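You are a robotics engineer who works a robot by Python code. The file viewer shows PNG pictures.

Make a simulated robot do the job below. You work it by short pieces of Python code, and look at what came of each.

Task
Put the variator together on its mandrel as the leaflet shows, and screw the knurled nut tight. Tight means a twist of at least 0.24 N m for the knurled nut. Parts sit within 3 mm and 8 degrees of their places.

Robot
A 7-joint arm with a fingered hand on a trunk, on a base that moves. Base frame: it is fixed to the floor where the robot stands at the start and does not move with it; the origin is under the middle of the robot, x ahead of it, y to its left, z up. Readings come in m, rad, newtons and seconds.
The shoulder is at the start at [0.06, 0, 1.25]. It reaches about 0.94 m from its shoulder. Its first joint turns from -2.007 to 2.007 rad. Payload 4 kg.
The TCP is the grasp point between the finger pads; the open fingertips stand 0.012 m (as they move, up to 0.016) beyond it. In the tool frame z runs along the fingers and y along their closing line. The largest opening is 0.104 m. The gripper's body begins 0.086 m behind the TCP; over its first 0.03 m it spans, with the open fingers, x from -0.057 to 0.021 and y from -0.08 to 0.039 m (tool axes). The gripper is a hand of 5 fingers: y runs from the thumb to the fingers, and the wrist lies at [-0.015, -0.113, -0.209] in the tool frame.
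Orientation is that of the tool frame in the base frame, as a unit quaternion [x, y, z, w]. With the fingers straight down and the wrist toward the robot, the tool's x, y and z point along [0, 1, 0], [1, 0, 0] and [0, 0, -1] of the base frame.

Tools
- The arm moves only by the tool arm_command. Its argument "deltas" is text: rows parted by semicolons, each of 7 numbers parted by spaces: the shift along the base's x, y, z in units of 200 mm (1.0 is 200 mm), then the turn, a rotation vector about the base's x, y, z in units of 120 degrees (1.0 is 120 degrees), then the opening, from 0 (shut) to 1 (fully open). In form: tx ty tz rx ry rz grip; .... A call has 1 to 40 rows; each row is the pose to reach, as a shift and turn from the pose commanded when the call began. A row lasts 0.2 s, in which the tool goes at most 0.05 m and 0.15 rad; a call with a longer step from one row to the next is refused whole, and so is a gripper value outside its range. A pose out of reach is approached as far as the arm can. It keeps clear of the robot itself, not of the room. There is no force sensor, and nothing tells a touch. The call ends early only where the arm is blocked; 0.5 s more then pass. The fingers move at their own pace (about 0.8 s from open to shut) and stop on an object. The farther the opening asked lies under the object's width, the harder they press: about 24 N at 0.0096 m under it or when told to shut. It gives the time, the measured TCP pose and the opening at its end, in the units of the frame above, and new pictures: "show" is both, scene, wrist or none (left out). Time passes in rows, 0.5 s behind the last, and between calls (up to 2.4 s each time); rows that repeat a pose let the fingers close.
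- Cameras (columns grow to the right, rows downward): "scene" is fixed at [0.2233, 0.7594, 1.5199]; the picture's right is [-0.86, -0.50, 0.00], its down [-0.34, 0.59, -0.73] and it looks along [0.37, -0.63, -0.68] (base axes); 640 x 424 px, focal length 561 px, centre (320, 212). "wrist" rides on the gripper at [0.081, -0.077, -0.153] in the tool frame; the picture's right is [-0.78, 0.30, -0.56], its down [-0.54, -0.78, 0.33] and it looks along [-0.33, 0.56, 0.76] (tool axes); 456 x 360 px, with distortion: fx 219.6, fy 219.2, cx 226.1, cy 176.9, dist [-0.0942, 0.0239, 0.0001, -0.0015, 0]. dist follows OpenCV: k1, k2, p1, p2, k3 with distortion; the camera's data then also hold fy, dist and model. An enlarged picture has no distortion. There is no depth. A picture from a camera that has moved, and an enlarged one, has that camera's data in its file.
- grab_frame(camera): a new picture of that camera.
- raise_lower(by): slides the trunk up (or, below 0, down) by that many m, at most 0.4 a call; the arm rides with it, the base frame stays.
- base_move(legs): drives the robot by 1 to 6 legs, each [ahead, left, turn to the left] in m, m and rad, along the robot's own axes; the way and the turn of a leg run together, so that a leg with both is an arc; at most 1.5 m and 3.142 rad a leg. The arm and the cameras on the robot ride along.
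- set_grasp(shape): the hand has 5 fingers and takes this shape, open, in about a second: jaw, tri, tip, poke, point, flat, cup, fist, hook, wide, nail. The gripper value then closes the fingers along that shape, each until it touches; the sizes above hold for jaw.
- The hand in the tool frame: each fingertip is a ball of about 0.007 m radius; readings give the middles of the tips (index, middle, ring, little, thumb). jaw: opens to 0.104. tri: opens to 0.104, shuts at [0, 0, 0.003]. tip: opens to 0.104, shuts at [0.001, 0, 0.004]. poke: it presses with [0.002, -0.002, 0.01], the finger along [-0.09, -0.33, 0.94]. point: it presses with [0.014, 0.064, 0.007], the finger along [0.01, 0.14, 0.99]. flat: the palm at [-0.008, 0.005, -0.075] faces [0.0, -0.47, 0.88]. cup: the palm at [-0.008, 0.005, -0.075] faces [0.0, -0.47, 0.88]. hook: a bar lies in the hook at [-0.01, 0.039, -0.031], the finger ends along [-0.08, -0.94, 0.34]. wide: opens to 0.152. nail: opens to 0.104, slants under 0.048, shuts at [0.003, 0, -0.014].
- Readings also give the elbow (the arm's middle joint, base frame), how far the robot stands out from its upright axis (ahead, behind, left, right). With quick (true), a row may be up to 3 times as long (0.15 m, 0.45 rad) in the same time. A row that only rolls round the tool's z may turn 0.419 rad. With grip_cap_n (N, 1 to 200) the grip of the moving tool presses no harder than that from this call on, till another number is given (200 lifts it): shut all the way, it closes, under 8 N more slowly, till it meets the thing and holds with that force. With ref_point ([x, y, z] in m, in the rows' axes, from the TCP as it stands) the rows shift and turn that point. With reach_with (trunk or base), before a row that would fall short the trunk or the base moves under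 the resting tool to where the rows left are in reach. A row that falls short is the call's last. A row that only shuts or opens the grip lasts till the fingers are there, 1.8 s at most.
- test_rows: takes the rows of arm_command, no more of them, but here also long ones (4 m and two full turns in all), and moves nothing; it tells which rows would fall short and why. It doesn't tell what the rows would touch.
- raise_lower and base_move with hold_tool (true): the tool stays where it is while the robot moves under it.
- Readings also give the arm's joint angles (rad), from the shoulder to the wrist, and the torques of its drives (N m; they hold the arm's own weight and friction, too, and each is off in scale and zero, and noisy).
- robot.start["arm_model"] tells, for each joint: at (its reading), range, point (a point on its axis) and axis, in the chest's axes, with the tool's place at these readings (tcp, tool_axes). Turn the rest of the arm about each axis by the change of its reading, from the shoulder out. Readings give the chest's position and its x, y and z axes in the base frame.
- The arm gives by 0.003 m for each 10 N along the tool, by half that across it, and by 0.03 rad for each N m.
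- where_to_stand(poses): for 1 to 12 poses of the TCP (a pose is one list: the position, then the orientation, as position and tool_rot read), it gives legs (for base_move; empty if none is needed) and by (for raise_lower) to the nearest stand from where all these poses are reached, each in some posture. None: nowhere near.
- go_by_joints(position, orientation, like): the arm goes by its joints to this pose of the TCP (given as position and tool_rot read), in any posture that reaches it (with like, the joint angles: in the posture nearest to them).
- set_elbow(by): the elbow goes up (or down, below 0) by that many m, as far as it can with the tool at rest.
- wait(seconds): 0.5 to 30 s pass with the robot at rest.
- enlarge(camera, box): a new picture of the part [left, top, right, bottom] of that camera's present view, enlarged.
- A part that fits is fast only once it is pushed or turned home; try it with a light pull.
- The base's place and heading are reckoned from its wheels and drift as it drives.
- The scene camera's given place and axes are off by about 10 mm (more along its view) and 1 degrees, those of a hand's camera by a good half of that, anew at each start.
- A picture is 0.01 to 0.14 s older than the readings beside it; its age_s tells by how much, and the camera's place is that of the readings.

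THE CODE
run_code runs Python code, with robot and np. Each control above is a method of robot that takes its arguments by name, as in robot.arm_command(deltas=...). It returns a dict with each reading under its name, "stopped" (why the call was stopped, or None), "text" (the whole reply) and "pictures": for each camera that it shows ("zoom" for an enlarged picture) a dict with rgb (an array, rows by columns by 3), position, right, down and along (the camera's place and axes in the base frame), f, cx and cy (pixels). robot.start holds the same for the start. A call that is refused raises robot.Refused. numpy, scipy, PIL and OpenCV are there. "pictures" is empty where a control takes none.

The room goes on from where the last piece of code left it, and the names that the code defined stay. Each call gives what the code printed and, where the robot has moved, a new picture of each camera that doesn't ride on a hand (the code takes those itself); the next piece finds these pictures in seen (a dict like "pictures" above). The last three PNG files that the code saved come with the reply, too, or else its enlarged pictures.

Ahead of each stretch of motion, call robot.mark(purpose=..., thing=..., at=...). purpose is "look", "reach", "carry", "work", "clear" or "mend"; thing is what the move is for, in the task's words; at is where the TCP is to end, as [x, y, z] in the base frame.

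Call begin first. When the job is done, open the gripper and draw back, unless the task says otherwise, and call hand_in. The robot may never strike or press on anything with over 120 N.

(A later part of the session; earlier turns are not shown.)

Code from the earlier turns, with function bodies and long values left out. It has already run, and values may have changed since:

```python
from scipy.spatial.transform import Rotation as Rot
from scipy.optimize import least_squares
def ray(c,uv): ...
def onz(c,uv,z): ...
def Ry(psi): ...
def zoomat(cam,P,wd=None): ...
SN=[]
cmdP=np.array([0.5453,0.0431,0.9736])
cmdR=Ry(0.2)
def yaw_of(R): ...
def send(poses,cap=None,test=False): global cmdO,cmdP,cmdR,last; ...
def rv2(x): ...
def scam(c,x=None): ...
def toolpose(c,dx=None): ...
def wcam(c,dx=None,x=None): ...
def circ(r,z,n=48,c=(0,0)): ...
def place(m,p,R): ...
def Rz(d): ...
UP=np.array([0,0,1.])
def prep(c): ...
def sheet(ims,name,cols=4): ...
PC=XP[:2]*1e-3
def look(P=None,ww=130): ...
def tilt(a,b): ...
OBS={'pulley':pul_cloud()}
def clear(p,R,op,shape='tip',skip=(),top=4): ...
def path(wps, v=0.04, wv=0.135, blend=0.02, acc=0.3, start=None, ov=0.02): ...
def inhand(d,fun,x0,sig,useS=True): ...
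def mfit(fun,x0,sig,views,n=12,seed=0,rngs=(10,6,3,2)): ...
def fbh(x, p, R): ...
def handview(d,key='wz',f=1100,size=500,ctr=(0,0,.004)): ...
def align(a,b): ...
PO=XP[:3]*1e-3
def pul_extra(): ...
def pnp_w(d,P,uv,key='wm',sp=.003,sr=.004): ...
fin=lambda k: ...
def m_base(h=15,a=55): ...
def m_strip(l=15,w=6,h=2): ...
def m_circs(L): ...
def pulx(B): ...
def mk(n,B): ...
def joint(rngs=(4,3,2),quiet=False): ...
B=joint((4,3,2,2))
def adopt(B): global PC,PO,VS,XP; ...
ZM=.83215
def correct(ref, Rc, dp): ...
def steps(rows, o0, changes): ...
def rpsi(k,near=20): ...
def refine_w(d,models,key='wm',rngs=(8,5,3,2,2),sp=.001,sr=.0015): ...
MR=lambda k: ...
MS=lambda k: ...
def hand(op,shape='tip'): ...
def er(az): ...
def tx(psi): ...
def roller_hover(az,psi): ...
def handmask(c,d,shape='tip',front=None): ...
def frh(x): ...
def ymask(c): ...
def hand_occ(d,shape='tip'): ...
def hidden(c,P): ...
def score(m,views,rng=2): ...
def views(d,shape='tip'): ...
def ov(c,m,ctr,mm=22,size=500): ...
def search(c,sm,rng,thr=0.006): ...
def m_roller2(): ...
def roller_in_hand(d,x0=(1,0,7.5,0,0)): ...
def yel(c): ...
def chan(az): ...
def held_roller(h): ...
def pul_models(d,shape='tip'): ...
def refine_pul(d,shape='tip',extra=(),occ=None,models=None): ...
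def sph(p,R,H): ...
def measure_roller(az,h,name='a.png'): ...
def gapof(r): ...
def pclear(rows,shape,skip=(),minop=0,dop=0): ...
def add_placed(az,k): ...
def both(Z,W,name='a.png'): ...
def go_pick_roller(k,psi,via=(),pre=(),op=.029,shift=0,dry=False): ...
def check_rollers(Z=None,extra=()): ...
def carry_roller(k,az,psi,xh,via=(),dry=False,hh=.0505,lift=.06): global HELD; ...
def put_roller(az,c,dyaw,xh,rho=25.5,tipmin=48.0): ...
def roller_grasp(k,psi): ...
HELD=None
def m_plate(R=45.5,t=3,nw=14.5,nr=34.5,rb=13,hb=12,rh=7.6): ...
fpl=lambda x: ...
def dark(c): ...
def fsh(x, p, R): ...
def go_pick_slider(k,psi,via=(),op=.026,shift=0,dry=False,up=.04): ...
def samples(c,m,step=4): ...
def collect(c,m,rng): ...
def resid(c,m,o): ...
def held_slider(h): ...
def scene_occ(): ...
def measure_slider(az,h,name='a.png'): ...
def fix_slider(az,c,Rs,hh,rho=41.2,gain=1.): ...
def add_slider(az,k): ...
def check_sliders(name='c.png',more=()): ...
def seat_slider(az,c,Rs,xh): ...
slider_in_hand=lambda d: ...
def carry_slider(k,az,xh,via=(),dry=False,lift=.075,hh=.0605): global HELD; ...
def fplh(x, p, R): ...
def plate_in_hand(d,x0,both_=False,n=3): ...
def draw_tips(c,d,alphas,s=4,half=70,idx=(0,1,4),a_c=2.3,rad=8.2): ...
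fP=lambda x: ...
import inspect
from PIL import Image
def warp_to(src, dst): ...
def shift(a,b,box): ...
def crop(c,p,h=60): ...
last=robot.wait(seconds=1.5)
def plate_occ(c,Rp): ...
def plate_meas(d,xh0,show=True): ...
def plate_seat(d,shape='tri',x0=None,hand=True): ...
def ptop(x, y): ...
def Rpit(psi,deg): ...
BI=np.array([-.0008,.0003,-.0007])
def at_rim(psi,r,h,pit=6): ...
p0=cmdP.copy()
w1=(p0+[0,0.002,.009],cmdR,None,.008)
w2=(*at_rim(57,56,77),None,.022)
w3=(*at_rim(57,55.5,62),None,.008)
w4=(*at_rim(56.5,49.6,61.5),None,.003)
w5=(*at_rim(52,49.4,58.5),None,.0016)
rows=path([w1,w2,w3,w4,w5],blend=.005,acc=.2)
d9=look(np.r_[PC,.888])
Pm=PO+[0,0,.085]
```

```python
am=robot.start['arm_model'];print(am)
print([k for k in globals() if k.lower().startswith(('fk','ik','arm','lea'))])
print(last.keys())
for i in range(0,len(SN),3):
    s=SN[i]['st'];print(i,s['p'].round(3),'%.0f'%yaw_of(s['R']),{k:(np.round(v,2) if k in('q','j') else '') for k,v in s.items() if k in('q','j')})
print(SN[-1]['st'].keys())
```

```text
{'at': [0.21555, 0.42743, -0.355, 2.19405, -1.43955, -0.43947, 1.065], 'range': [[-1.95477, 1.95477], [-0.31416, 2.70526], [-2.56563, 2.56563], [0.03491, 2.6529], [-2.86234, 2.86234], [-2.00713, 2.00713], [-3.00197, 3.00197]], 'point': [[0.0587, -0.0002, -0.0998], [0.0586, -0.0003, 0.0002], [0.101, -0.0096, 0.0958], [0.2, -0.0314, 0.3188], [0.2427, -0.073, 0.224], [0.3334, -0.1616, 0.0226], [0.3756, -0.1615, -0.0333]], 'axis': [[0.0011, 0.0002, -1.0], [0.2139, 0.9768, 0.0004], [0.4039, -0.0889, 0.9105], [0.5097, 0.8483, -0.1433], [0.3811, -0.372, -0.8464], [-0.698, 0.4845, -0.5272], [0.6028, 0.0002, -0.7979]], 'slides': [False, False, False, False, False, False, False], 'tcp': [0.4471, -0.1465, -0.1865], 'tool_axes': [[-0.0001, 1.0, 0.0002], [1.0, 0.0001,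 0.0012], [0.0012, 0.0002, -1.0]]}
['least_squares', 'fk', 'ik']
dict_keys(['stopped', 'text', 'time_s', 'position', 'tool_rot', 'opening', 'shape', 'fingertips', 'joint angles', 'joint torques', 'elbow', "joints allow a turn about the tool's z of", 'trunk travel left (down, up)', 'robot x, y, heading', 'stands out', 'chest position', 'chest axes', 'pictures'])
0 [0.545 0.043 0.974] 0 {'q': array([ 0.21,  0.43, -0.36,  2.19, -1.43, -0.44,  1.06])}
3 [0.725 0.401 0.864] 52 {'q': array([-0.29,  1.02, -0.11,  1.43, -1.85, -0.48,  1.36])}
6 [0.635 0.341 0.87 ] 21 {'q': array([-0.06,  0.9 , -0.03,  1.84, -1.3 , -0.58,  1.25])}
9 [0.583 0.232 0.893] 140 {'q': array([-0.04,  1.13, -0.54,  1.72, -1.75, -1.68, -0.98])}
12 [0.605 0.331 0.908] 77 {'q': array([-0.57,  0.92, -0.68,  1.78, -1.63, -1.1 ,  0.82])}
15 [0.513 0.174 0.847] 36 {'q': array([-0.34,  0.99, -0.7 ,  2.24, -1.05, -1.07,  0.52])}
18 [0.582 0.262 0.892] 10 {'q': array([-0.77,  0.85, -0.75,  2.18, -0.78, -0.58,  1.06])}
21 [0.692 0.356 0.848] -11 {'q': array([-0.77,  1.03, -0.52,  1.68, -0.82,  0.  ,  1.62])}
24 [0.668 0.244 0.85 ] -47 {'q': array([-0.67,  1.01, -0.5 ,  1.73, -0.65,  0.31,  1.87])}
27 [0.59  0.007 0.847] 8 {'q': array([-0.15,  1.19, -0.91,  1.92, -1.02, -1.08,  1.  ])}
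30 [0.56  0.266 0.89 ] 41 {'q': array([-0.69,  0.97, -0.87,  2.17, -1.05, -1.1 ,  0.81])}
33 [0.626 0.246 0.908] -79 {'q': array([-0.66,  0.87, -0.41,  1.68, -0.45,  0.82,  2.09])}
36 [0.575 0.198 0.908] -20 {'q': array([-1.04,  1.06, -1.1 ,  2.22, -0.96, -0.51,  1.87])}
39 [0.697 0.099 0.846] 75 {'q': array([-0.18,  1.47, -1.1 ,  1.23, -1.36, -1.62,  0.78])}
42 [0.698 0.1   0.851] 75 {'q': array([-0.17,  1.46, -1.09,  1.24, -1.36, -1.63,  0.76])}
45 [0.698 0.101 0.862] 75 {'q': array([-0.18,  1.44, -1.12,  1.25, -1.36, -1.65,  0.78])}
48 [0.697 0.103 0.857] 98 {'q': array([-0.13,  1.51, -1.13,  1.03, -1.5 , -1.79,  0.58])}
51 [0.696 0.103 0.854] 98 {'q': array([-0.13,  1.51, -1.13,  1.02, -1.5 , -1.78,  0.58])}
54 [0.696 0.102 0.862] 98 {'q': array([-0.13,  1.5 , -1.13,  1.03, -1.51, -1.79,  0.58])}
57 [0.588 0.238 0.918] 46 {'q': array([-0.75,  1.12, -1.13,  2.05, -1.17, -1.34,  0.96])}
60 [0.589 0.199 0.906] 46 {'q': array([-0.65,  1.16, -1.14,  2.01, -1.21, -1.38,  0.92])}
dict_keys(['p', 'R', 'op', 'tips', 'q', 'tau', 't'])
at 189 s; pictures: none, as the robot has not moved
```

```python
PT=np.array(am['point']);AX=np.array(am['axis']);AX/=np.linalg.norm(AX,axis=1,keepdims=True);Q0=np.array(am['at']);RNG=np.array(am['range'])
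def fk2(q):
    R=np.eye(3);t=np.zeros(3);pts=[];axs=[]
    for i in range(7):
        pts.append(R@PT[i]+t);axs.append(R@AX[i])
        Ri=rv2(AX[i]*(q[i]-Q0[i]));t=R@(PT[i]-Ri@PT[i])+t;R=R@Ri
    Cx=np.array(last['chest axes']).T;cp=np.array(last['chest position'])
    return cp+Cx@(R@np.array(am['tcp'])+t),Cx@R@np.array(am['tool_axes']).T,np.array(pts)@Cx.T+cp,np.array(axs)@Cx.T
q=np.array(last['joint angles']);print(fk2(q)[0],last['position'],fk2(q)[2][3])
def ik2(p,R,q0):
    def f(q):
        a,b,_,_=fk2(q);return np.r_[(a-p)*100,Rot.from_matrix(b@R.T).as_rotvec()*30,(q-q0)*.05]
    return least_squares(f,np.clip(q0,RNG[:,0]+1e-4,RNG[:,1]-1e-4),bounds=(RNG[:,0],RNG[:,1])).x
res={}
for sg in(1,-1):
    qq=q.copy()
    for psi in np.arange(50,50+sg*260,sg*20):
        qq=ik2(Pm,Ry(psi),qq);res[psi]=(qq,np.linalg.norm(fk2(qq)[0]-Pm),fk2(qq)[2][3])
for k in sorted(res):print(k,res[k][0].round(2),'%.4f'%res[k][1],res[k][2].round(2))
```

```text
[0.5941 0.2452 0.8997] [0.5953, 0.2455, 0.8997] [0.3831 0.4221 1.2888]
-190 [-0.46  1.08 -0.66  1.34  0.61  1.6   3.  ] 0.0000 [0.43 0.33 1.33]
-170 [-0.47  1.03 -0.54  1.34  0.36  1.53  2.84] 0.0000 [0.42 0.33 1.34]
-150 [-0.55  1.01 -0.53  1.4   0.2   1.44  2.63] 0.0000 [0.41 0.34 1.35]
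-130 [-0.63  0.97 -0.52  1.49  0.04  1.29  2.44] 0.0000 [0.39 0.36 1.36]
-110 [-0.7   0.91 -0.52  1.61 -0.12  1.1   2.27] 0.0000 [0.37 0.37 1.37]
-90 [-0.76  0.85 -0.53  1.75 -0.28  0.87  2.13] 0.0000 [0.34 0.37 1.39]
-70 [-0.81  0.79 -0.55  1.9  -0.46  0.62  2.01] 0.0000 [0.33 0.37 1.41]
-50 [-0.86  0.76 -0.62  2.03 -0.67  0.33  1.92] 0.0000 [0.31 0.37 1.41]
-30 [-0.95  0.8  -0.8   2.13 -0.91 -0.02  1.88] 0.0000 [0.3  0.39 1.4 ]
-10 [-1.07  1.01 -1.09  2.18 -0.98 -0.53  1.77] 0.0000 [0.3  0.45 1.35]
10 [-0.98  1.08 -1.15  2.18 -0.98 -0.88  1.44] 0.0000 [0.33 0.45 1.33]
30 [-0.86  1.11 -1.15  2.12 -1.08 -1.15  1.17] 0.0000 [0.36 0.43 1.32]
50 [-0.75  1.14 -1.15  2.01 -1.22 -1.36  0.95] 0.0000 [0.39 0.41 1.3 ]
70 [-0.67  1.18 -1.15  1.88 -1.38 -1.53  0.74] 0.0000 [0.41 0.39 1.29]
90 [-0.62  1.22 -1.14  1.73 -1.53 -1.66  0.54] 0.0000 [0.42 0.38 1.28]
110 [-0.59  1.25 -1.14  1.6  -1.69 -1.76  0.34] 0.0000 [0.43 0.38 1.27]
130 [-0.6   1.29 -1.14  1.48 -1.84 -1.83  0.12] 0.0000 [0.43 0.38 1.26]
150 [-0.62  1.31 -1.14  1.39 -1.99 -1.86 -0.11] 0.0000 [0.43 0.39 1.25]
170 [-0.68  1.33 -1.15  1.34 -2.15 -1.84 -0.37] 0.0000 [0.42 0.4  1.24]
190 [-0.75  1.34 -1.16  1.34 -2.29 -1.76 -0.63] 0.0000 [0.4  0.42 1.24]
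210 [-0.85  1.33 -1.16  1.4  -2.42 -1.63 -0.88] 0.0000 [0.38 0.44 1.24]
230 [-0.95  1.3  -1.16  1.49 -2.51 -1.44 -1.13] 0.0000 [0.35 0.47 1.25]
250 [-1.06  1.26 -1.16  1.61 -2.58 -1.2  -1.37] 0.0000 [0.32 0.48 1.27]
270 [-1.13  1.2  -1.13  1.75 -2.64 -0.93 -1.61] 0.0000 [0.29 0.49 1.29]
290 [-1.17  1.09 -1.07  1.9  -2.7  -0.62 -1.86] 0.0000 [0.28 0.48 1.32]
at 189 s; pictures: none, as the robot has not moved
```

```python
for k in ('plate','bush','p1','p2','p3','p4','p5','p6','q1','q2','q3'):OBS.pop(k,None)
a=np.radians(np.arange(0,360,3));O=PO*1e3
OBS['asm']=np.concatenate([np.c_[r*np.cos(a),r*np.sin(a),np.full(len(a),h)]+O for r,h in[(45.8,54),(42,54),(38,54),(34,54),(30,54),(26,54),(22,54),(18,54),(13.8,56),(13.8,59),(13.8,62.5),(10,62.5),(6,66),(6,70),(6,74),(6,78),(5,80.2),(2,80.2)]])
OBS['sl']=np.concatenate([np.array([O+er(f)*r+er(f+90)*t+[0,0,h] for r in np.linspace(35,48.8,8) for t in np.linspace(-7,7,8) for h in(55,58,60.8)]) for f in(11.3,131.3,251.3)])
NUT=B['nut']*1e-3
for psi in(40,55,70,85,100):
    p=np.r_[NUT[:2],ZM+.0135];print(psi,clear(p,Ry(psi),.046,'tri',skip=('nut',),top=5))
c=scam(robot.grab_frame(camera='scene')['pictures']['scene'])
```

```text
40 [(2.8, 'index', 'mat'), (2.8, 'middle', 'mat'), (3.3, 'thumb', 'mat'), (15.2, 'thumb', 'pulley'), (42.3, 'thumb', 'asm')]
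55 [(2.8, 'index', 'mat'), (2.8, 'middle', 'mat'), (3.3, 'thumb', 'mat'), (23.7, 'thumb', 'pulley'), (44.0, 'ring', 'mat')]
70 [(2.8, 'index', 'mat'), (2.8, 'middle', 'mat'), (3.3, 'thumb', 'mat'), (32.1, 'thumb', 'pulley'), (38.4, 'index', 'stops')]
85 [(2.8, 'index', 'mat'), (2.8, 'middle', 'mat'), (3.3, 'thumb', 'mat'), (30.5, 'index', 'stops'), (37.4, 'index', 'pulley')]
100 [(2.8, 'index', 'mat'), (2.8, 'middle', 'mat'), (3.3, 'thumb', 'mat'), (23.8, 'index', 'stops'), (27.8, 'index', 'pulley')]
at 189 s; pictures: none, as the robot has not moved
```

```python
Rg=Rpit(70,-1)
p0=cmdP.copy()
H=np.r_[NUT[:2],ZM+.028]-BI
w1=(p0+er(52)*.003+[0,0,.003],cmdR,None,.006)
w2=(p0+er(52)*.003+er(-15)*.006+[0,0,.020],None,None,.018)
w3=(np.r_[H[:2]-er(-20)[:2]*.012,p0[2]+.008],Rpit(67,0),None,.035)
w4=(H,Rg,None,.02)
rows=path([w1,w2,w3,w4],blend=.03,acc=.3)
rows=steps(rows,.060,{6:.042})
for r in rows:print(((r[0]-PO)*1e3).round(),r[2],clear(r[0],r[1],r[2],'tri',top=2))
print(send(rows,test=True))
```

```text
[11. 12. 71.] 0.06 [(4.9, 'index', 'asm'), (5.1, 'thumb', 'asm')]
[18.  9. 83.] 0.06 [(7.9, 'thumb', 'pulley'), (8.6, 'thumb', 'asm')]
[42. -3. 83.] 0.06 [(17.6, 'index', 'sl'), (21.9, 'thumb', 'asm')]
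[ 72. -18.  79.] 0.06 [(29.6, 'thumb', 'asm'), (29.8, 'index', 'sl')]
[ 95. -29.  69.] 0.06 [(45.4, 'index', 'pulley'), (45.4, 'index', 'sl')]
[104. -33.  51.] 0.06 [(32.5, 'thumb', 'nut'), (32.7, 'middle', 'nut')]
[108. -35.  35.] 0.042 [(13.2, 'thumb', 'nut'), (14.4, 'middle', 'nut')]
[110. -35.  29.] 0.042 [(8.3, 'thumb', 'nut'), (10.2, 'middle', 'nut')]
every row is in reach
fingertips at the last pose, as now bent (base frame): [[0.7, 0.239, 0.857], [0.717, 0.233, 0.857], [0.717, 0.185, 0.916], [0.726, 0.179, 0.922], [0.683, 0.165, 0.856]]
at 189 s; pictures: scene
```

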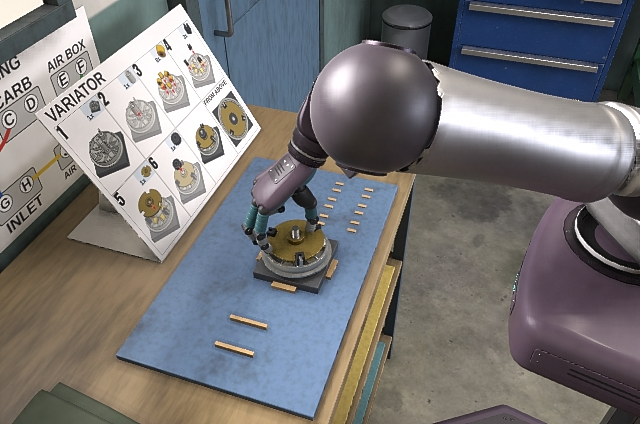

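```python
robot.mark(purpose='reach',thing='knurled nut',at=[float(NUT[0]),float(NUT[1]),ZM+.0135])
rows=steps(rows,.060,{4:.042})
send(rows)
n0=look(NUT)
print(last['text'][:330])
both(n0['sz'],n0['wz'],'b.png')
Z=prep(zoomat('scene',PO+[0,0,.055])) 
Z=zoomat('scene',PO+[0,0,.055]);prep(Z);s=scam(Z);s['occ']=scene_occ()[6:]
xs=mfit(fP,[*(PO*1e3+[0,0,52]),11,0,0],[.5,.5,1,.6,1,1],[s],n=6,rngs=(8,5,3,2));print('scene rel',(xs[:3]-PO*1e3).round(2),'az %.2f'%xs[3],'normal',np.round([xs[5],-xs[4]],2))
f=lambda x:fP(np.r_[PO[:2]*1e3,PO[2]*1e3+x[0],x[1:]])
print('centred',mfit(f,[52,11,0,0],[1,.6,1,1],[s],n=6,rngs=(8,5,3,2)).round(2))
Image.fromarray((255*(Z['rgb']/255.)**.8).astype(np.uint8)).resize((1280,848),Image.BICUBIC).save('a.png')
```

```text
rows 8 t 190.7 stop None p [0.6961 0.2008 0.8596] err mm [-0.9 -0.1 -1.2] rot err deg [-0.11  0.43 -0.15] yaw 69.8 op 0.0424
time_s: 190.7
position: [0.6961, 0.2008, 0.8596]
tool_rot: [0.175, 0.985, 0.007, -0.002]
opening: 0.0424
shape: tri
fingertips: [[0.009, 0.0284, 0.0033], [-0.0092, 0.0277, 0.0037], [-0.0254, -0.0068, -0.0557], [-0.0377, -0.0082, -0.0603], [0.0, -0.0293, 0.0035]]
joint angles: [-0.401, 1.37, -1.033, 1.412, -1.325, -1.478, 0.883]

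   score 0.71
scene rel [-0.5   0.84 53.14] az 10.54 normal [ 0.06 -0.03]
   score 0.70
centred [52.15 10.49 -0.12  0.03]
at 191 s; pictures: scene, b.png, a.png
```

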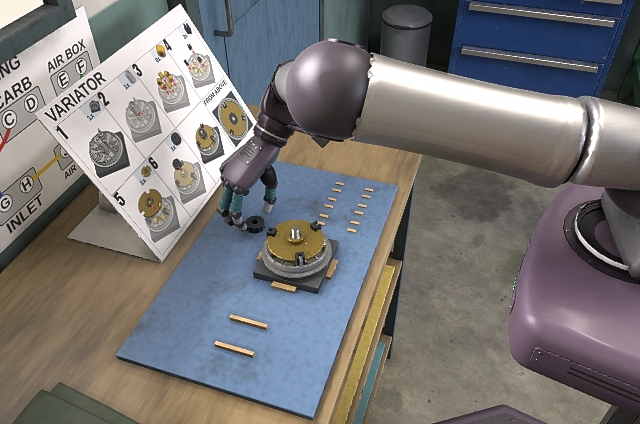

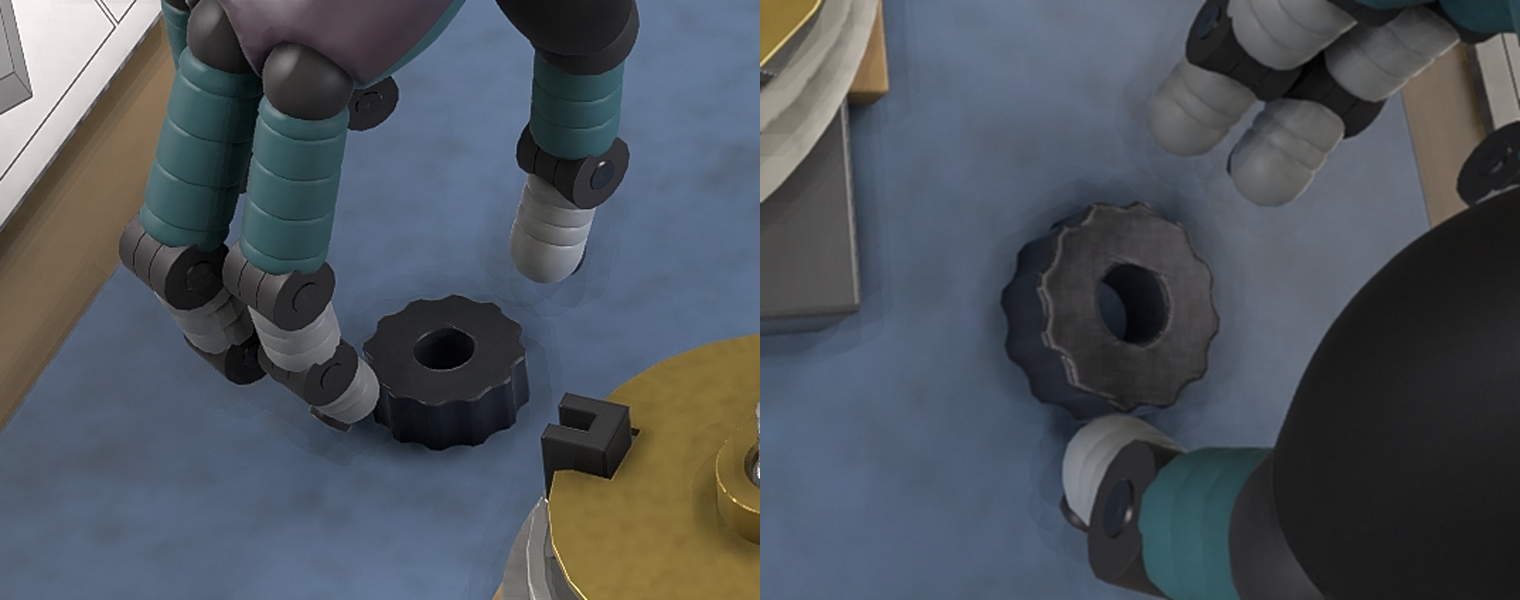

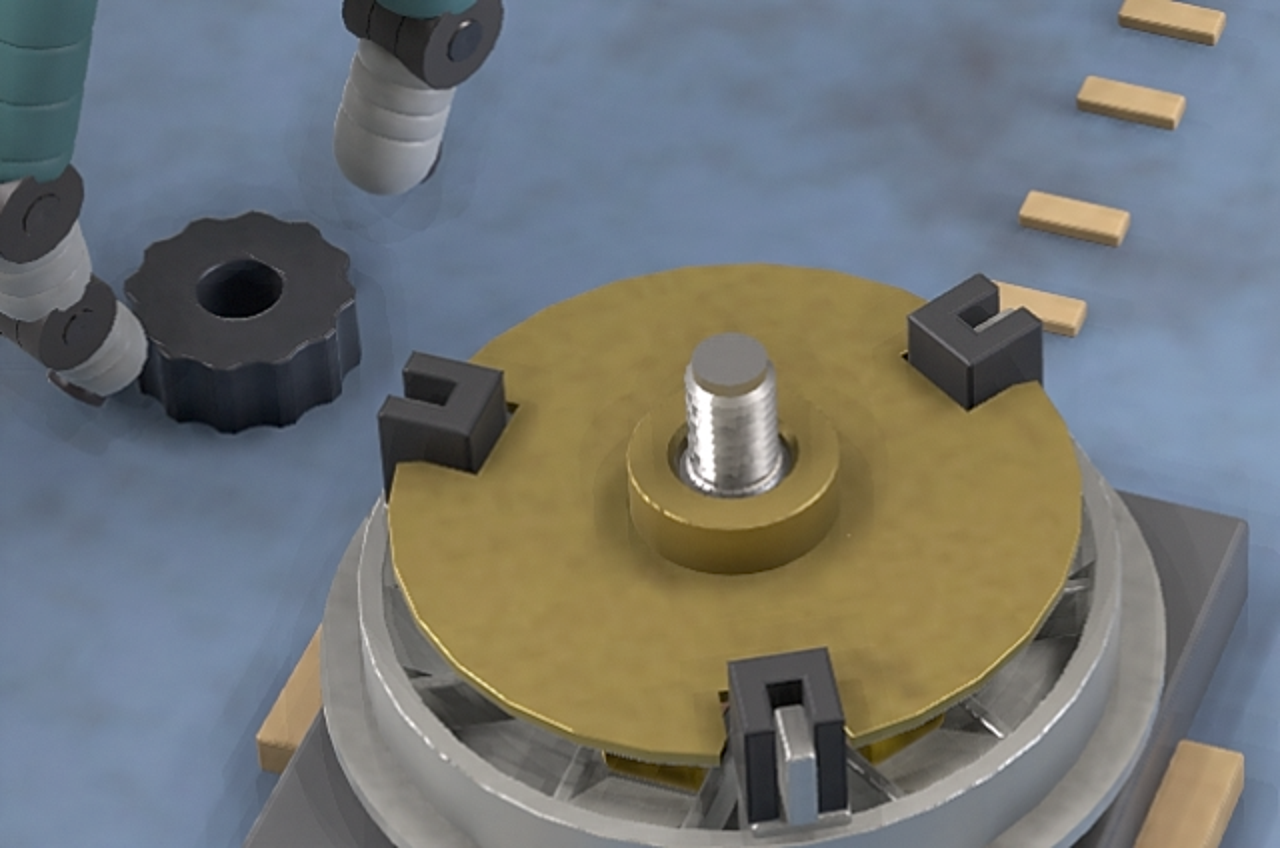

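```python
def m_nut(R=17.2,dv=1.2,H=13.1,rh=6.2,bot=True):
    a=np.radians(np.arange(0,360,2.5));r=R-dv*np.abs(np.sin(6*a))**1.2
    cs=[(circ(rh,H),UP)]
    P=np.c_[r*np.cos(a),r*np.sin(a),np.full(len(a),H)]
    cs.append((P,UP))
    return dict(hull=None,curves=cs)
def nut_model(c,Rn,view,ND):
    m=m_nut(*ND);a=np.radians(np.arange(0,360,2.5));r=ND[0]-ND[1]*np.abs(np.sin(6*a))**1.2
    v=Rn.T@(view['position']-c);az=np.arctan2(v[1],v[0]) 
    return m
d=n0;Zs=zoomat('scene',NUT,70);prep(Zs);s=dark(scam(Zs));s['occ']=hand_occ(d,'tri')
f=lambda x:place(m_nut(*x[4:]),np.r_[x[:2],x[2]]*1e-3,Rz(x[3]))
best=None
for ph in(0,10,20):
    x=mfit(f,[*(NUT[:2]*1e3),ZM*1e3,ph,17.2,1.2,13.1,6.2],[.6,.6,.01,3,.3,.3,.01,.3],[s],n=3,rngs=(8,5,3,2));sc=score(f(x),[s]);print(x.round(2))
    if best is None or sc>best[0]:best=(sc,x)
xn=best[1]
sheet([ov(s,f(xn),NUT-[0,0,.005],26,750),ov(wcam(d['wz']),f(xn),NUT-[0,0,.005],26,750)],'a.png',2)
```

```text
   score 0.71
[695.68 201.38 832.15  -3.94  17.11   1.36  13.1    6.14]
   score 0.69
[695.68 201.4  832.15  11.24  15.59  -1.21  13.1    6.14]
   score 0.72
[695.69 201.38 832.15  26.06  17.11   1.36  13.1    6.14]
at 191 s; pictures: a.png
```

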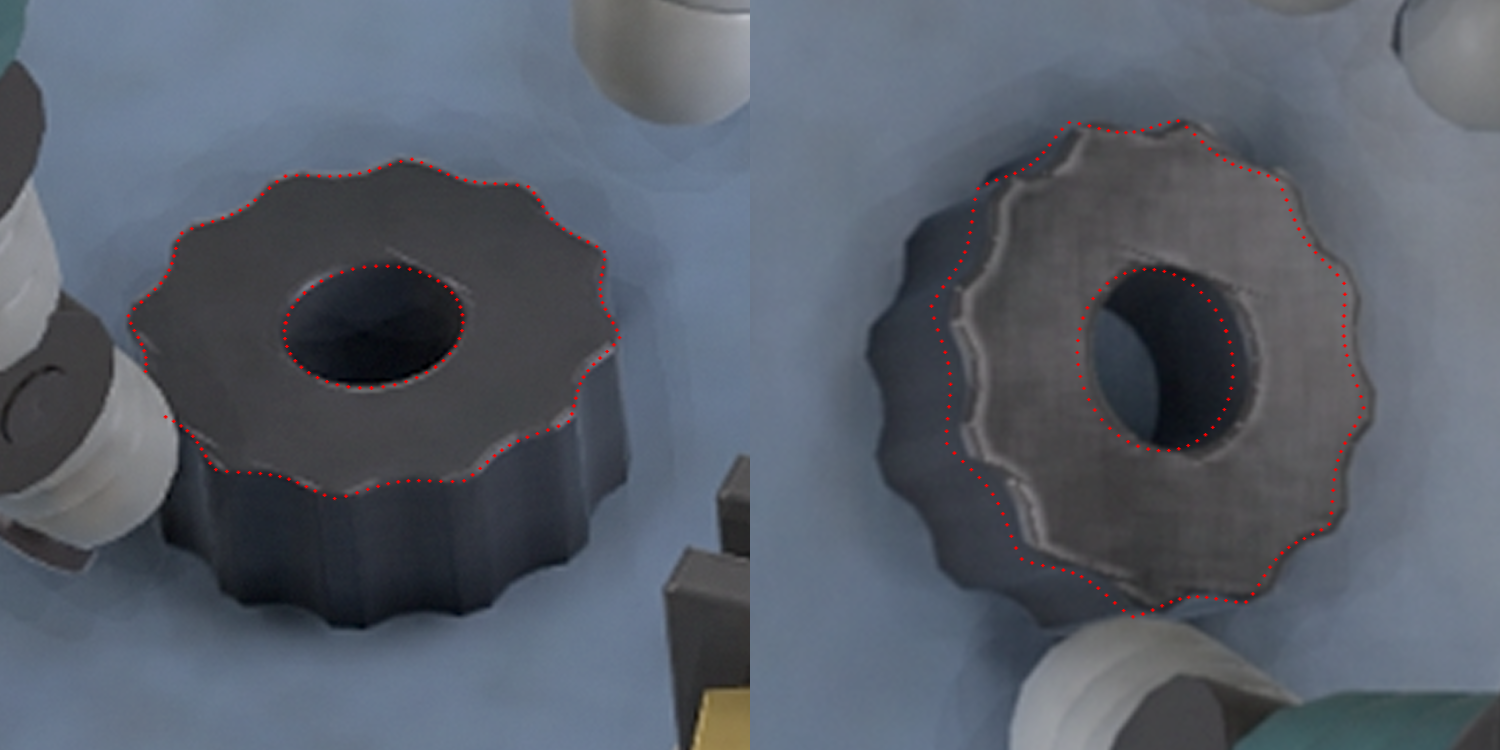

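```python
def m_nut(R=17.1,dv=1.36,H=13.1,rh=6.14,ch=.3):
    a=np.radians(np.arange(0,360,2.5));r=R-dv*np.abs(np.sin(6*a))**1.2
    cs=[(circ(rh,H),UP),(np.c_[(r-ch*.3)*np.cos(a),(r-ch*.3)*np.sin(a),np.full(len(a),H-ch*.3)],UP)]
    for k in range(12):
        i=slice(12*k,12*k+12);cs.append((np.c_[r[i]*np.cos(a[i]),r[i]*np.sin(a[i]),np.full(12,ch)],(er(30*k+15)-[0,0,.3])/1.044))
    return dict(hull=None,curves=cs)
x=mfit(f,[695.7,201.4,ZM*1e3,26,17.1,1.36,13.1,6.14],[.6,.6,0,3,.3,.3,.8,.3],[s],n=4,rngs=(8,5,3,2));print(x.round(2));xn=x
wz=dark(d['wz']);d['wzd']=wz;d.pop('dx',None);wz['occ']=hand_occ(d,'tri')
refine_w(d,[f(xn)],key='wzd',rngs=(12,8,5,3,2))
sheet([ov(s,f(xn),NUT-[0,0,.005],26,750),ov(wcam(d['wz'],d['dx']),f(xn),NUT-[0,0,.005],26,750)],'a.png',2)
print('nut in tool',(d['R'].T@(np.r_[xn[:2],ZM*1e3]-d['p']*1e3)).round(2))
```

```text
   score 0.76
[695.89 201.15 832.15  26.01  17.27   1.47  12.9    6.14]
dx mm [-0.73 -0.39 -0.75] deg [-0.    0.01  0.  ] res [0.45] tcp [0.6977 0.2014 0.8589] tcp-cmd mm [ 0.7   0.43 -1.97] rot [-0.08  0.33 -0.1 ]
nut in tool [ 1.44 -1.21 26.72]
at 191 s; pictures: a.png
```

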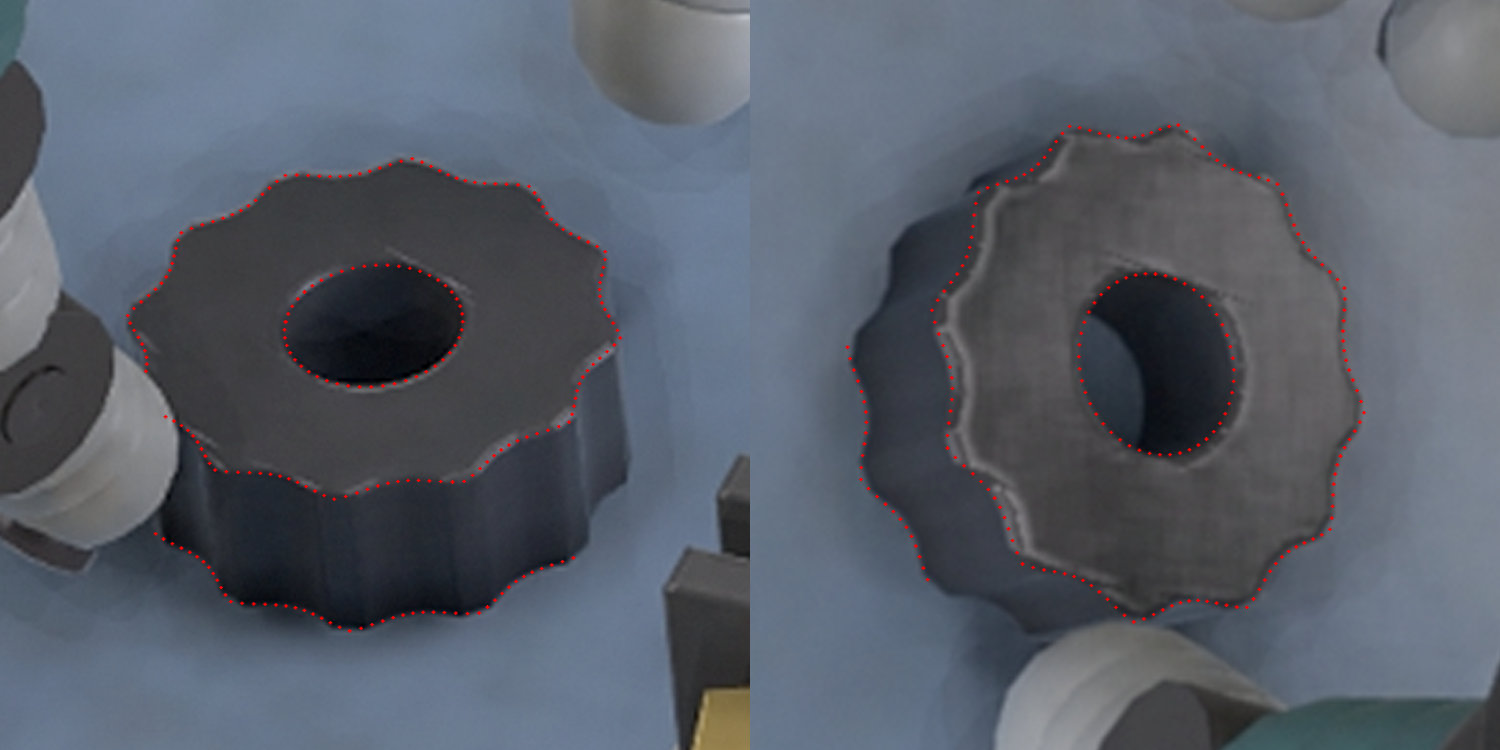

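```python
ND=list(xn[4:])
G,RG=correct(cmdP,Rz(1.0),np.array([-.0010,-.0001,-.0148]))
rows=path([(G,RG,None,.007)],acc=.12)
rows+= [(G,RG,0)]
print(len(rows))
send(rows,cap=12)
n1=look(NUT)
print(last['text'][:330])
both(n1['sz'],n1['wz'],'b.png')
```

```text
5
rows 5 t 193.2 stop None p [0.6948 0.2014 0.8449] err mm [-1.2  0.6 -1.1] rot err deg [ 0.03 -0.07 -0.23] yaw 70.8 op 0.0275
time_s: 193.2
position: [0.6948, 0.2014, 0.8449]
tool_rot: [0.167, 0.986, 0.009, 0.002]
opening: 0.0275
shape: tri
fingertips: [[0.0085, 0.0176, 0.0035], [-0.0083, 0.0193, 0.0044], [-0.0245, -0.0068, -0.0582], [-0.0358, -0.0083, -0.0646], [0.0006, -0.0238, 0.0032]]
joint angles: [-0.391, 1.395, -1.014, 1.4, -1.311, -1.47, 0.853]
at 193 s; pictures: scene, b.png
```

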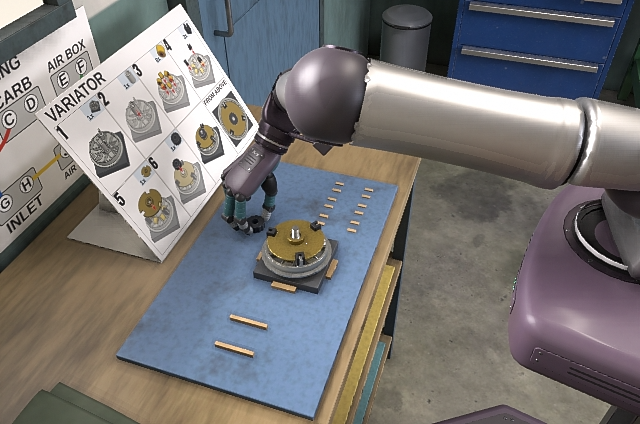

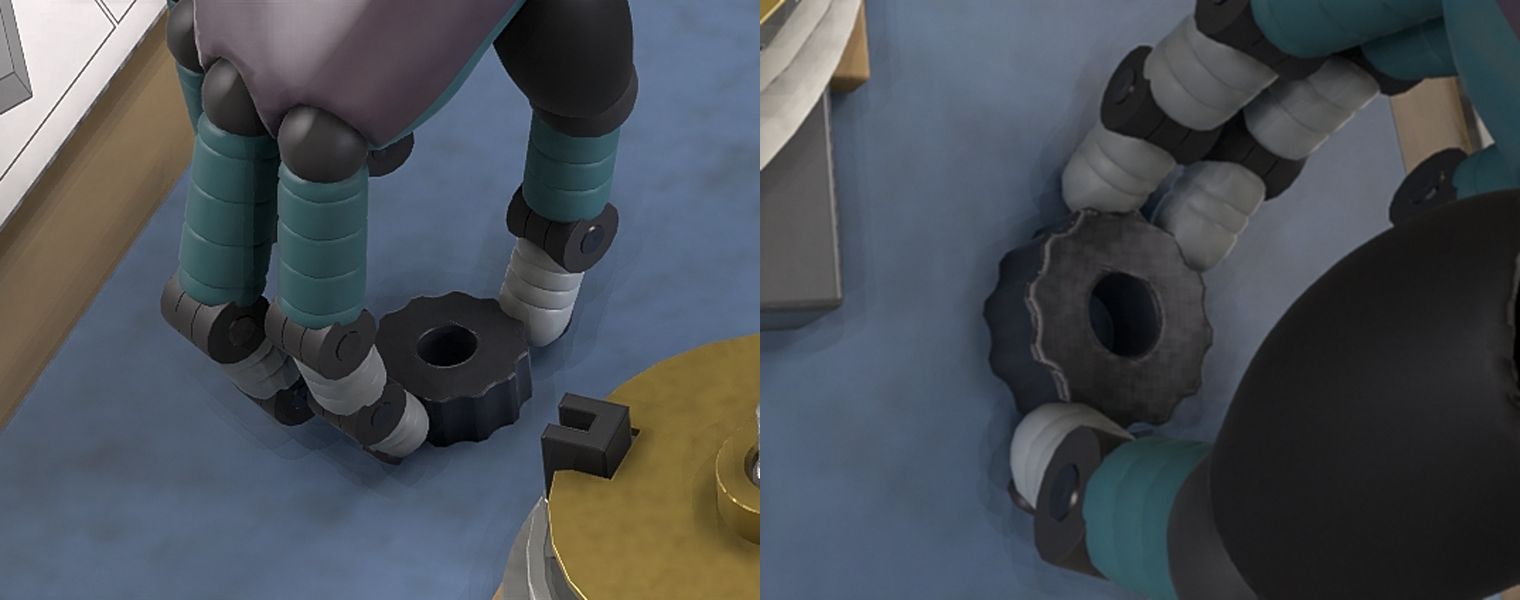

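```python
fN=lambda x:place(m_nut(*ND),x[:3]*1e-3,tilt(x[4],x[5])@Rz(x[3]))
def fnh(x,p,R):
    Rp=R@rv2(np.radians([x[4],x[5],0]))@Rz(x[3])@np.diag([1,-1,-1.]);c=p+R@x[:3]*1e-3
    return place(m_nut(*ND),c,Rp),c,Rp
def nut_in_hand(d,x0,n=4,sig=(1,1,1,3,1.5,1.5)):
    p,R=toolpose(d['w'],d.get('dx'));c=wcam(dark(d['wz']),d.get('dx'));c['occ']=hand_occ(d,'tri')
    return mfit(lambda x:fnh(x,p,R)[0],x0,sig,[c],n=n,rngs=(12,8,5,3,2)),c
d=n1
s=dark(scam(d['sz']));s['occ']=hand_occ(d,'tri')
xs=mfit(fN,[695.3,199.5,ZM*1e3,26,0,0],[1,1,.2,3,.5,.5],[s],n=5,rngs=(8,5,3,2));print('scene',xs.round(2))
p,R=toolpose(d['w']);Rn0=R.T@Rz(xs[3])@np.diag([1,-1,-1.]);a0=np.degrees(np.arctan2(Rn0[1,0],Rn0[0,0]))
xh,w=nut_in_hand(d,[0,-2,12.5,a0,1,0]);print('in hand',xh.round(2),'world',fnh(xh,p,R)[1],np.degrees(fnh(xh,p,R)[2][:2,2]));d['xh']=xh
sheet([ov(s,fN(xs),NUT-[0,0,.005],26,750),ov(w,fnh(xh,p,R)[0],NUT-[0,0,.005],26,750)],'a.png',2)
```

```text
score 0.83
scene [696.12 199.97 832.14  27.58   0.44  -0.22]
   score 0.71
in hand [  0.17  -1.95  12.27 133.2    0.23   2.48] world [0.6952 0.2004 0.8321] [ 1.9495 -1.6276]
at 193 s; pictures: a.png
```

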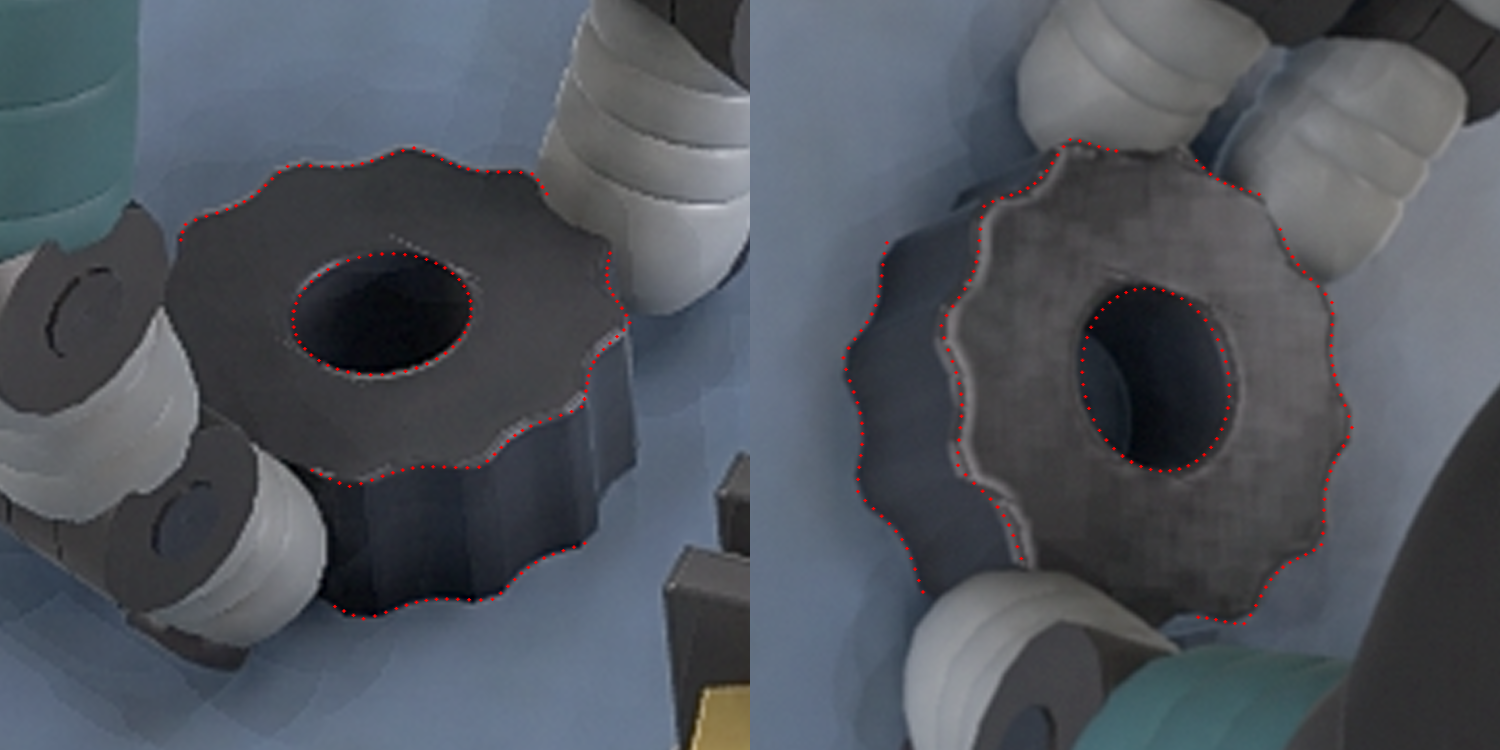

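```python
Rn0=R.T@Rz(xs[3])@np.diag([1,-1,-1.]);zt=Rn0[:,2];t0=np.degrees([-zt[1],zt[0]]);print(t0)
xh,w=nut_in_hand(d,[.2,-2,12.4,a0,*t0],sig=(1,1,.5,2,0,0));print('in hand',xh.round(2));d['xh']=xh;XH=xh.copy()
c=scam(robot.grab_frame(camera='scene')['pictures']['scene'])
print('leaflet foot',onz(c,np.array([[162.5,261],[225,175]]),.828))
Rpit0=cmdR.copy();psi0=71
def nutpose(psi,h,xy=PC,off=None,R0=None):
    R=Rz(psi-psi0)@Rpit0
    return np.r_[xy,ZM+h*1e-3]-R@(XH[:3]*1e-3)-BI,R
p0=cmdP.copy();Pe,Re=nutpose(215,87)
w1=(p0+[0,0,.012],Rz(3)@cmdR,None,.006)
m=p0+(Pe-p0)*.2;m[2]=Pe[2]+.006
w2=(m,Rz(66)@cmdR,None,.02)
w3=(Pe+[0,0,.005],Rz(138)@cmdR,None,.02)
w4=(Pe,Re,None,.005)
rows=path([w1,w2,w3,w4],blend=.04,acc=.25,wv=.145)
HELD=np.array([[*(XH[:3]+er(a)*14+[0,0,-3]),3.5] for a in range(0,360,20)]+[[*(XH[:3]+er(a)*7+[0,0,-3]),3] for a in range(0,360,30)])
for r in rows:print(((r[0]-PO)*1e3).round(),'%.0f'%yaw_of(r[1]),clear(r[0],r[1],.028,'tri',skip=('nut',),top=2))
HELD=None
print(send(rows,test=True))
```

```text
[1.1279 0.0998]
   score 0.71
in hand [ -0.06  -2.1   12.33 134.4    1.13   0.1 ]
leaflet foot [[0.7871 0.3428 0.828 ]
 [0.837  0.1049 0.828 ]]
[109. -35.  18.] 72 [(4.6, 'held', 'mat'), (7.1, 'thumb', 'mat')]
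[108. -35.  23.] 74 [(9.9, 'held', 'mat'), (12.4, 'thumb', 'mat')]
[107. -35.  29.] 78 [(16.0, 'held', 'mat'), (18.6, 'thumb', 'mat')]
[105. -34.  38.] 83 [(24.3, 'held', 'mat'), (26.3, 'held', 'pulley')]
[103. -33.  48.] 91 [(30.7, 'held', 'pulley'), (33.0, 'index', 'pulley')]
[100. -33.  58.] 99 [(30.3, 'index', 'sl'), (32.5, 'index', 'pulley')]
[ 97. -32.  69.] 108 [(28.2, 'index', 'sl'), (31.8, 'index', 'pulley')]
[ 94. -31.  78.] 116 [(28.2, 'index', 'sl'), (31.1, 'index', 'asm')]
[ 89. -29.  86.] 124 [(29.0, 'index', 'sl'), (31.9, 'index', 'asm')]
[ 83. -28.  93.] 132 [(31.1, 'index', 'sl'), (33.3, 'middle', 'sl')]
[ 77. -26.  98.] 141 [(32.1, 'middle', 'sl'), (34.0, 'index', 'sl')]
[ 69. -23. 102.] 149 [(32.4, 'middle', 'sl'), (35.0, 'held', 'sl')]
[ 61. -21. 105.] 157 [(33.8, 'held', 'sl'), (33.9, 'middle', 'sl')]
[ 52. -18. 106.] 165 [(28.5, 'middle', 'pulley'), (29.3, 'middle', 'asm')]
[ 42. -15. 106.] 174 [(20.5, 'middle', 'pulley'), (21.1, 'middle', 'asm')]
[ 32. -12. 106.] -178 [(15.7, 'middle', 'pulley'), (15.9, 'middle', 'asm')]
[ 23.  -9. 105.] -170 [(13.5, 'held', 'pulley'), (13.9, 'held', 'asm')]
[ 13.  -6. 105.] -161 [(12.0, 'held', 'pulley'), (12.1, 'held', 'asm')]
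[  5.  -3. 104.] -154 [(11.4, 'held', 'pulley'), (11.5, 'held', 'asm')]
[ -0.  -2. 103.] -149 [(10.6, 'held', 'pulley'), (10.7, 'held', 'asm')]
[ -1.  -1. 101.] -146 [(8.4, 'held', 'pulley'), (8.5, 'held', 'asm')]
[ -1.  -1. 100.] -145 [(7.5, 'held', 'pulley'), (7.6, 'held', 'asm')]
every row is in reach
fingertips at the last pose, as now bent (base frame): [[0.576, 0.217, 0.928], [0.565, 0.231, 0.928], [0.578, 0.26, 0.989], [0.572, 0.269, 0.995], [0.605, 0.249, 0.928]]
at 193 s; pictures: scene
```

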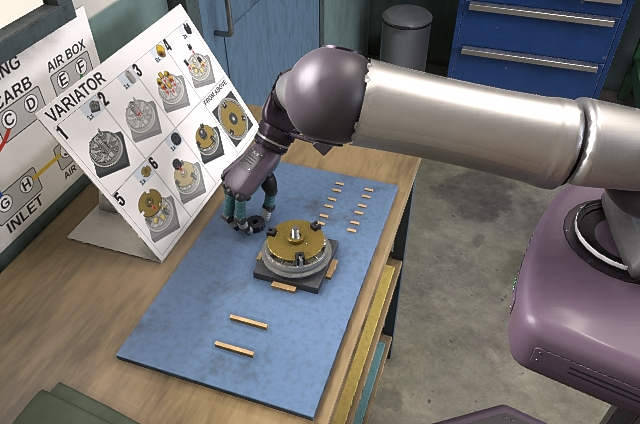

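```python
F=onz(c,np.array([[162.5,261],[225,175]]),.828);u=(F[1]-F[0])/np.linalg.norm(F[1]-F[0])
r_=ray(c,np.array([[36.,108]]))[0];t=((F[0]-c['position'])@u)/(r_@u);Tp=c['position']+t*r_;print('top corner',Tp)
v=(Tp-F[0]);L=np.linalg.norm(v);v/=L
OBS['leaflet']=np.array([(F[0]+u*a+v*b)*1e3 for a in np.arange(0,.46,.01) for b in np.arange(0,L+.01,.01)])
only=[k for k in OBS if k!='leaflet']
mn=min(min(x for x in clear(r[0],r[1],.028,'tri',skip=only,top=20) if x[2]!='mat') for r in rows);print(mn)
if mn[0]>25:
    robot.mark(purpose='carry',thing='knurled nut',at=[float(PC[0]),float(PC[1]),ZM+.089])
    send(rows)
    n2=look(PO+[0,0,.085])
    print(last['text'][:600])
    both(n2['sz'],n2['wz'],'b.png');Image.fromarray(n2['wm']['rgb']).save('c.png')
```

```text
top corner [0.9272 0.3722 1.0983]
(86.8, 'little', 'leaflet')
rows 22 t 198.1 stop None p [0.5863 0.2351 0.932 ] err mm [-0.3  0.3 -0.2] rot err deg [ 0.02  0.11 -0.03] yaw -145.0 op 0.0249
time_s: 198.1
position: [0.5863, 0.2351, 0.932]
tool_rot: [0.887, -0.462, -0.005, 0.008]
opening: 0.0249
shape: tri
fingertips: [[0.0098, 0.0166, 0.0039], [-0.0091, 0.0188, 0.0042], [-0.0259, -0.0038, -0.0657], [-0.0373, -0.0046, -0.071], [0.0, -0.0236, 0.0032]]
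joint angles: [-0.827, 1.203, -1.031, 1.417, -2.601, -1.55, -0.859]
joint torques: [0.25, -25.04, -4.17, -2.52, -0.63, -0.74, -0.01]
elbow: [0.3761, 0.4273, 1.288]
joints allow a turn about the tool's z of: [4.189, -2.269]
trunk travel left (down, up): [-0.74, 0.25]
robot x, y, heading: [0.097, 0.1855, 0.004]
stands out: [0.636, 0.276,
at 198 s; pictures: scene, b.png, c.png
```

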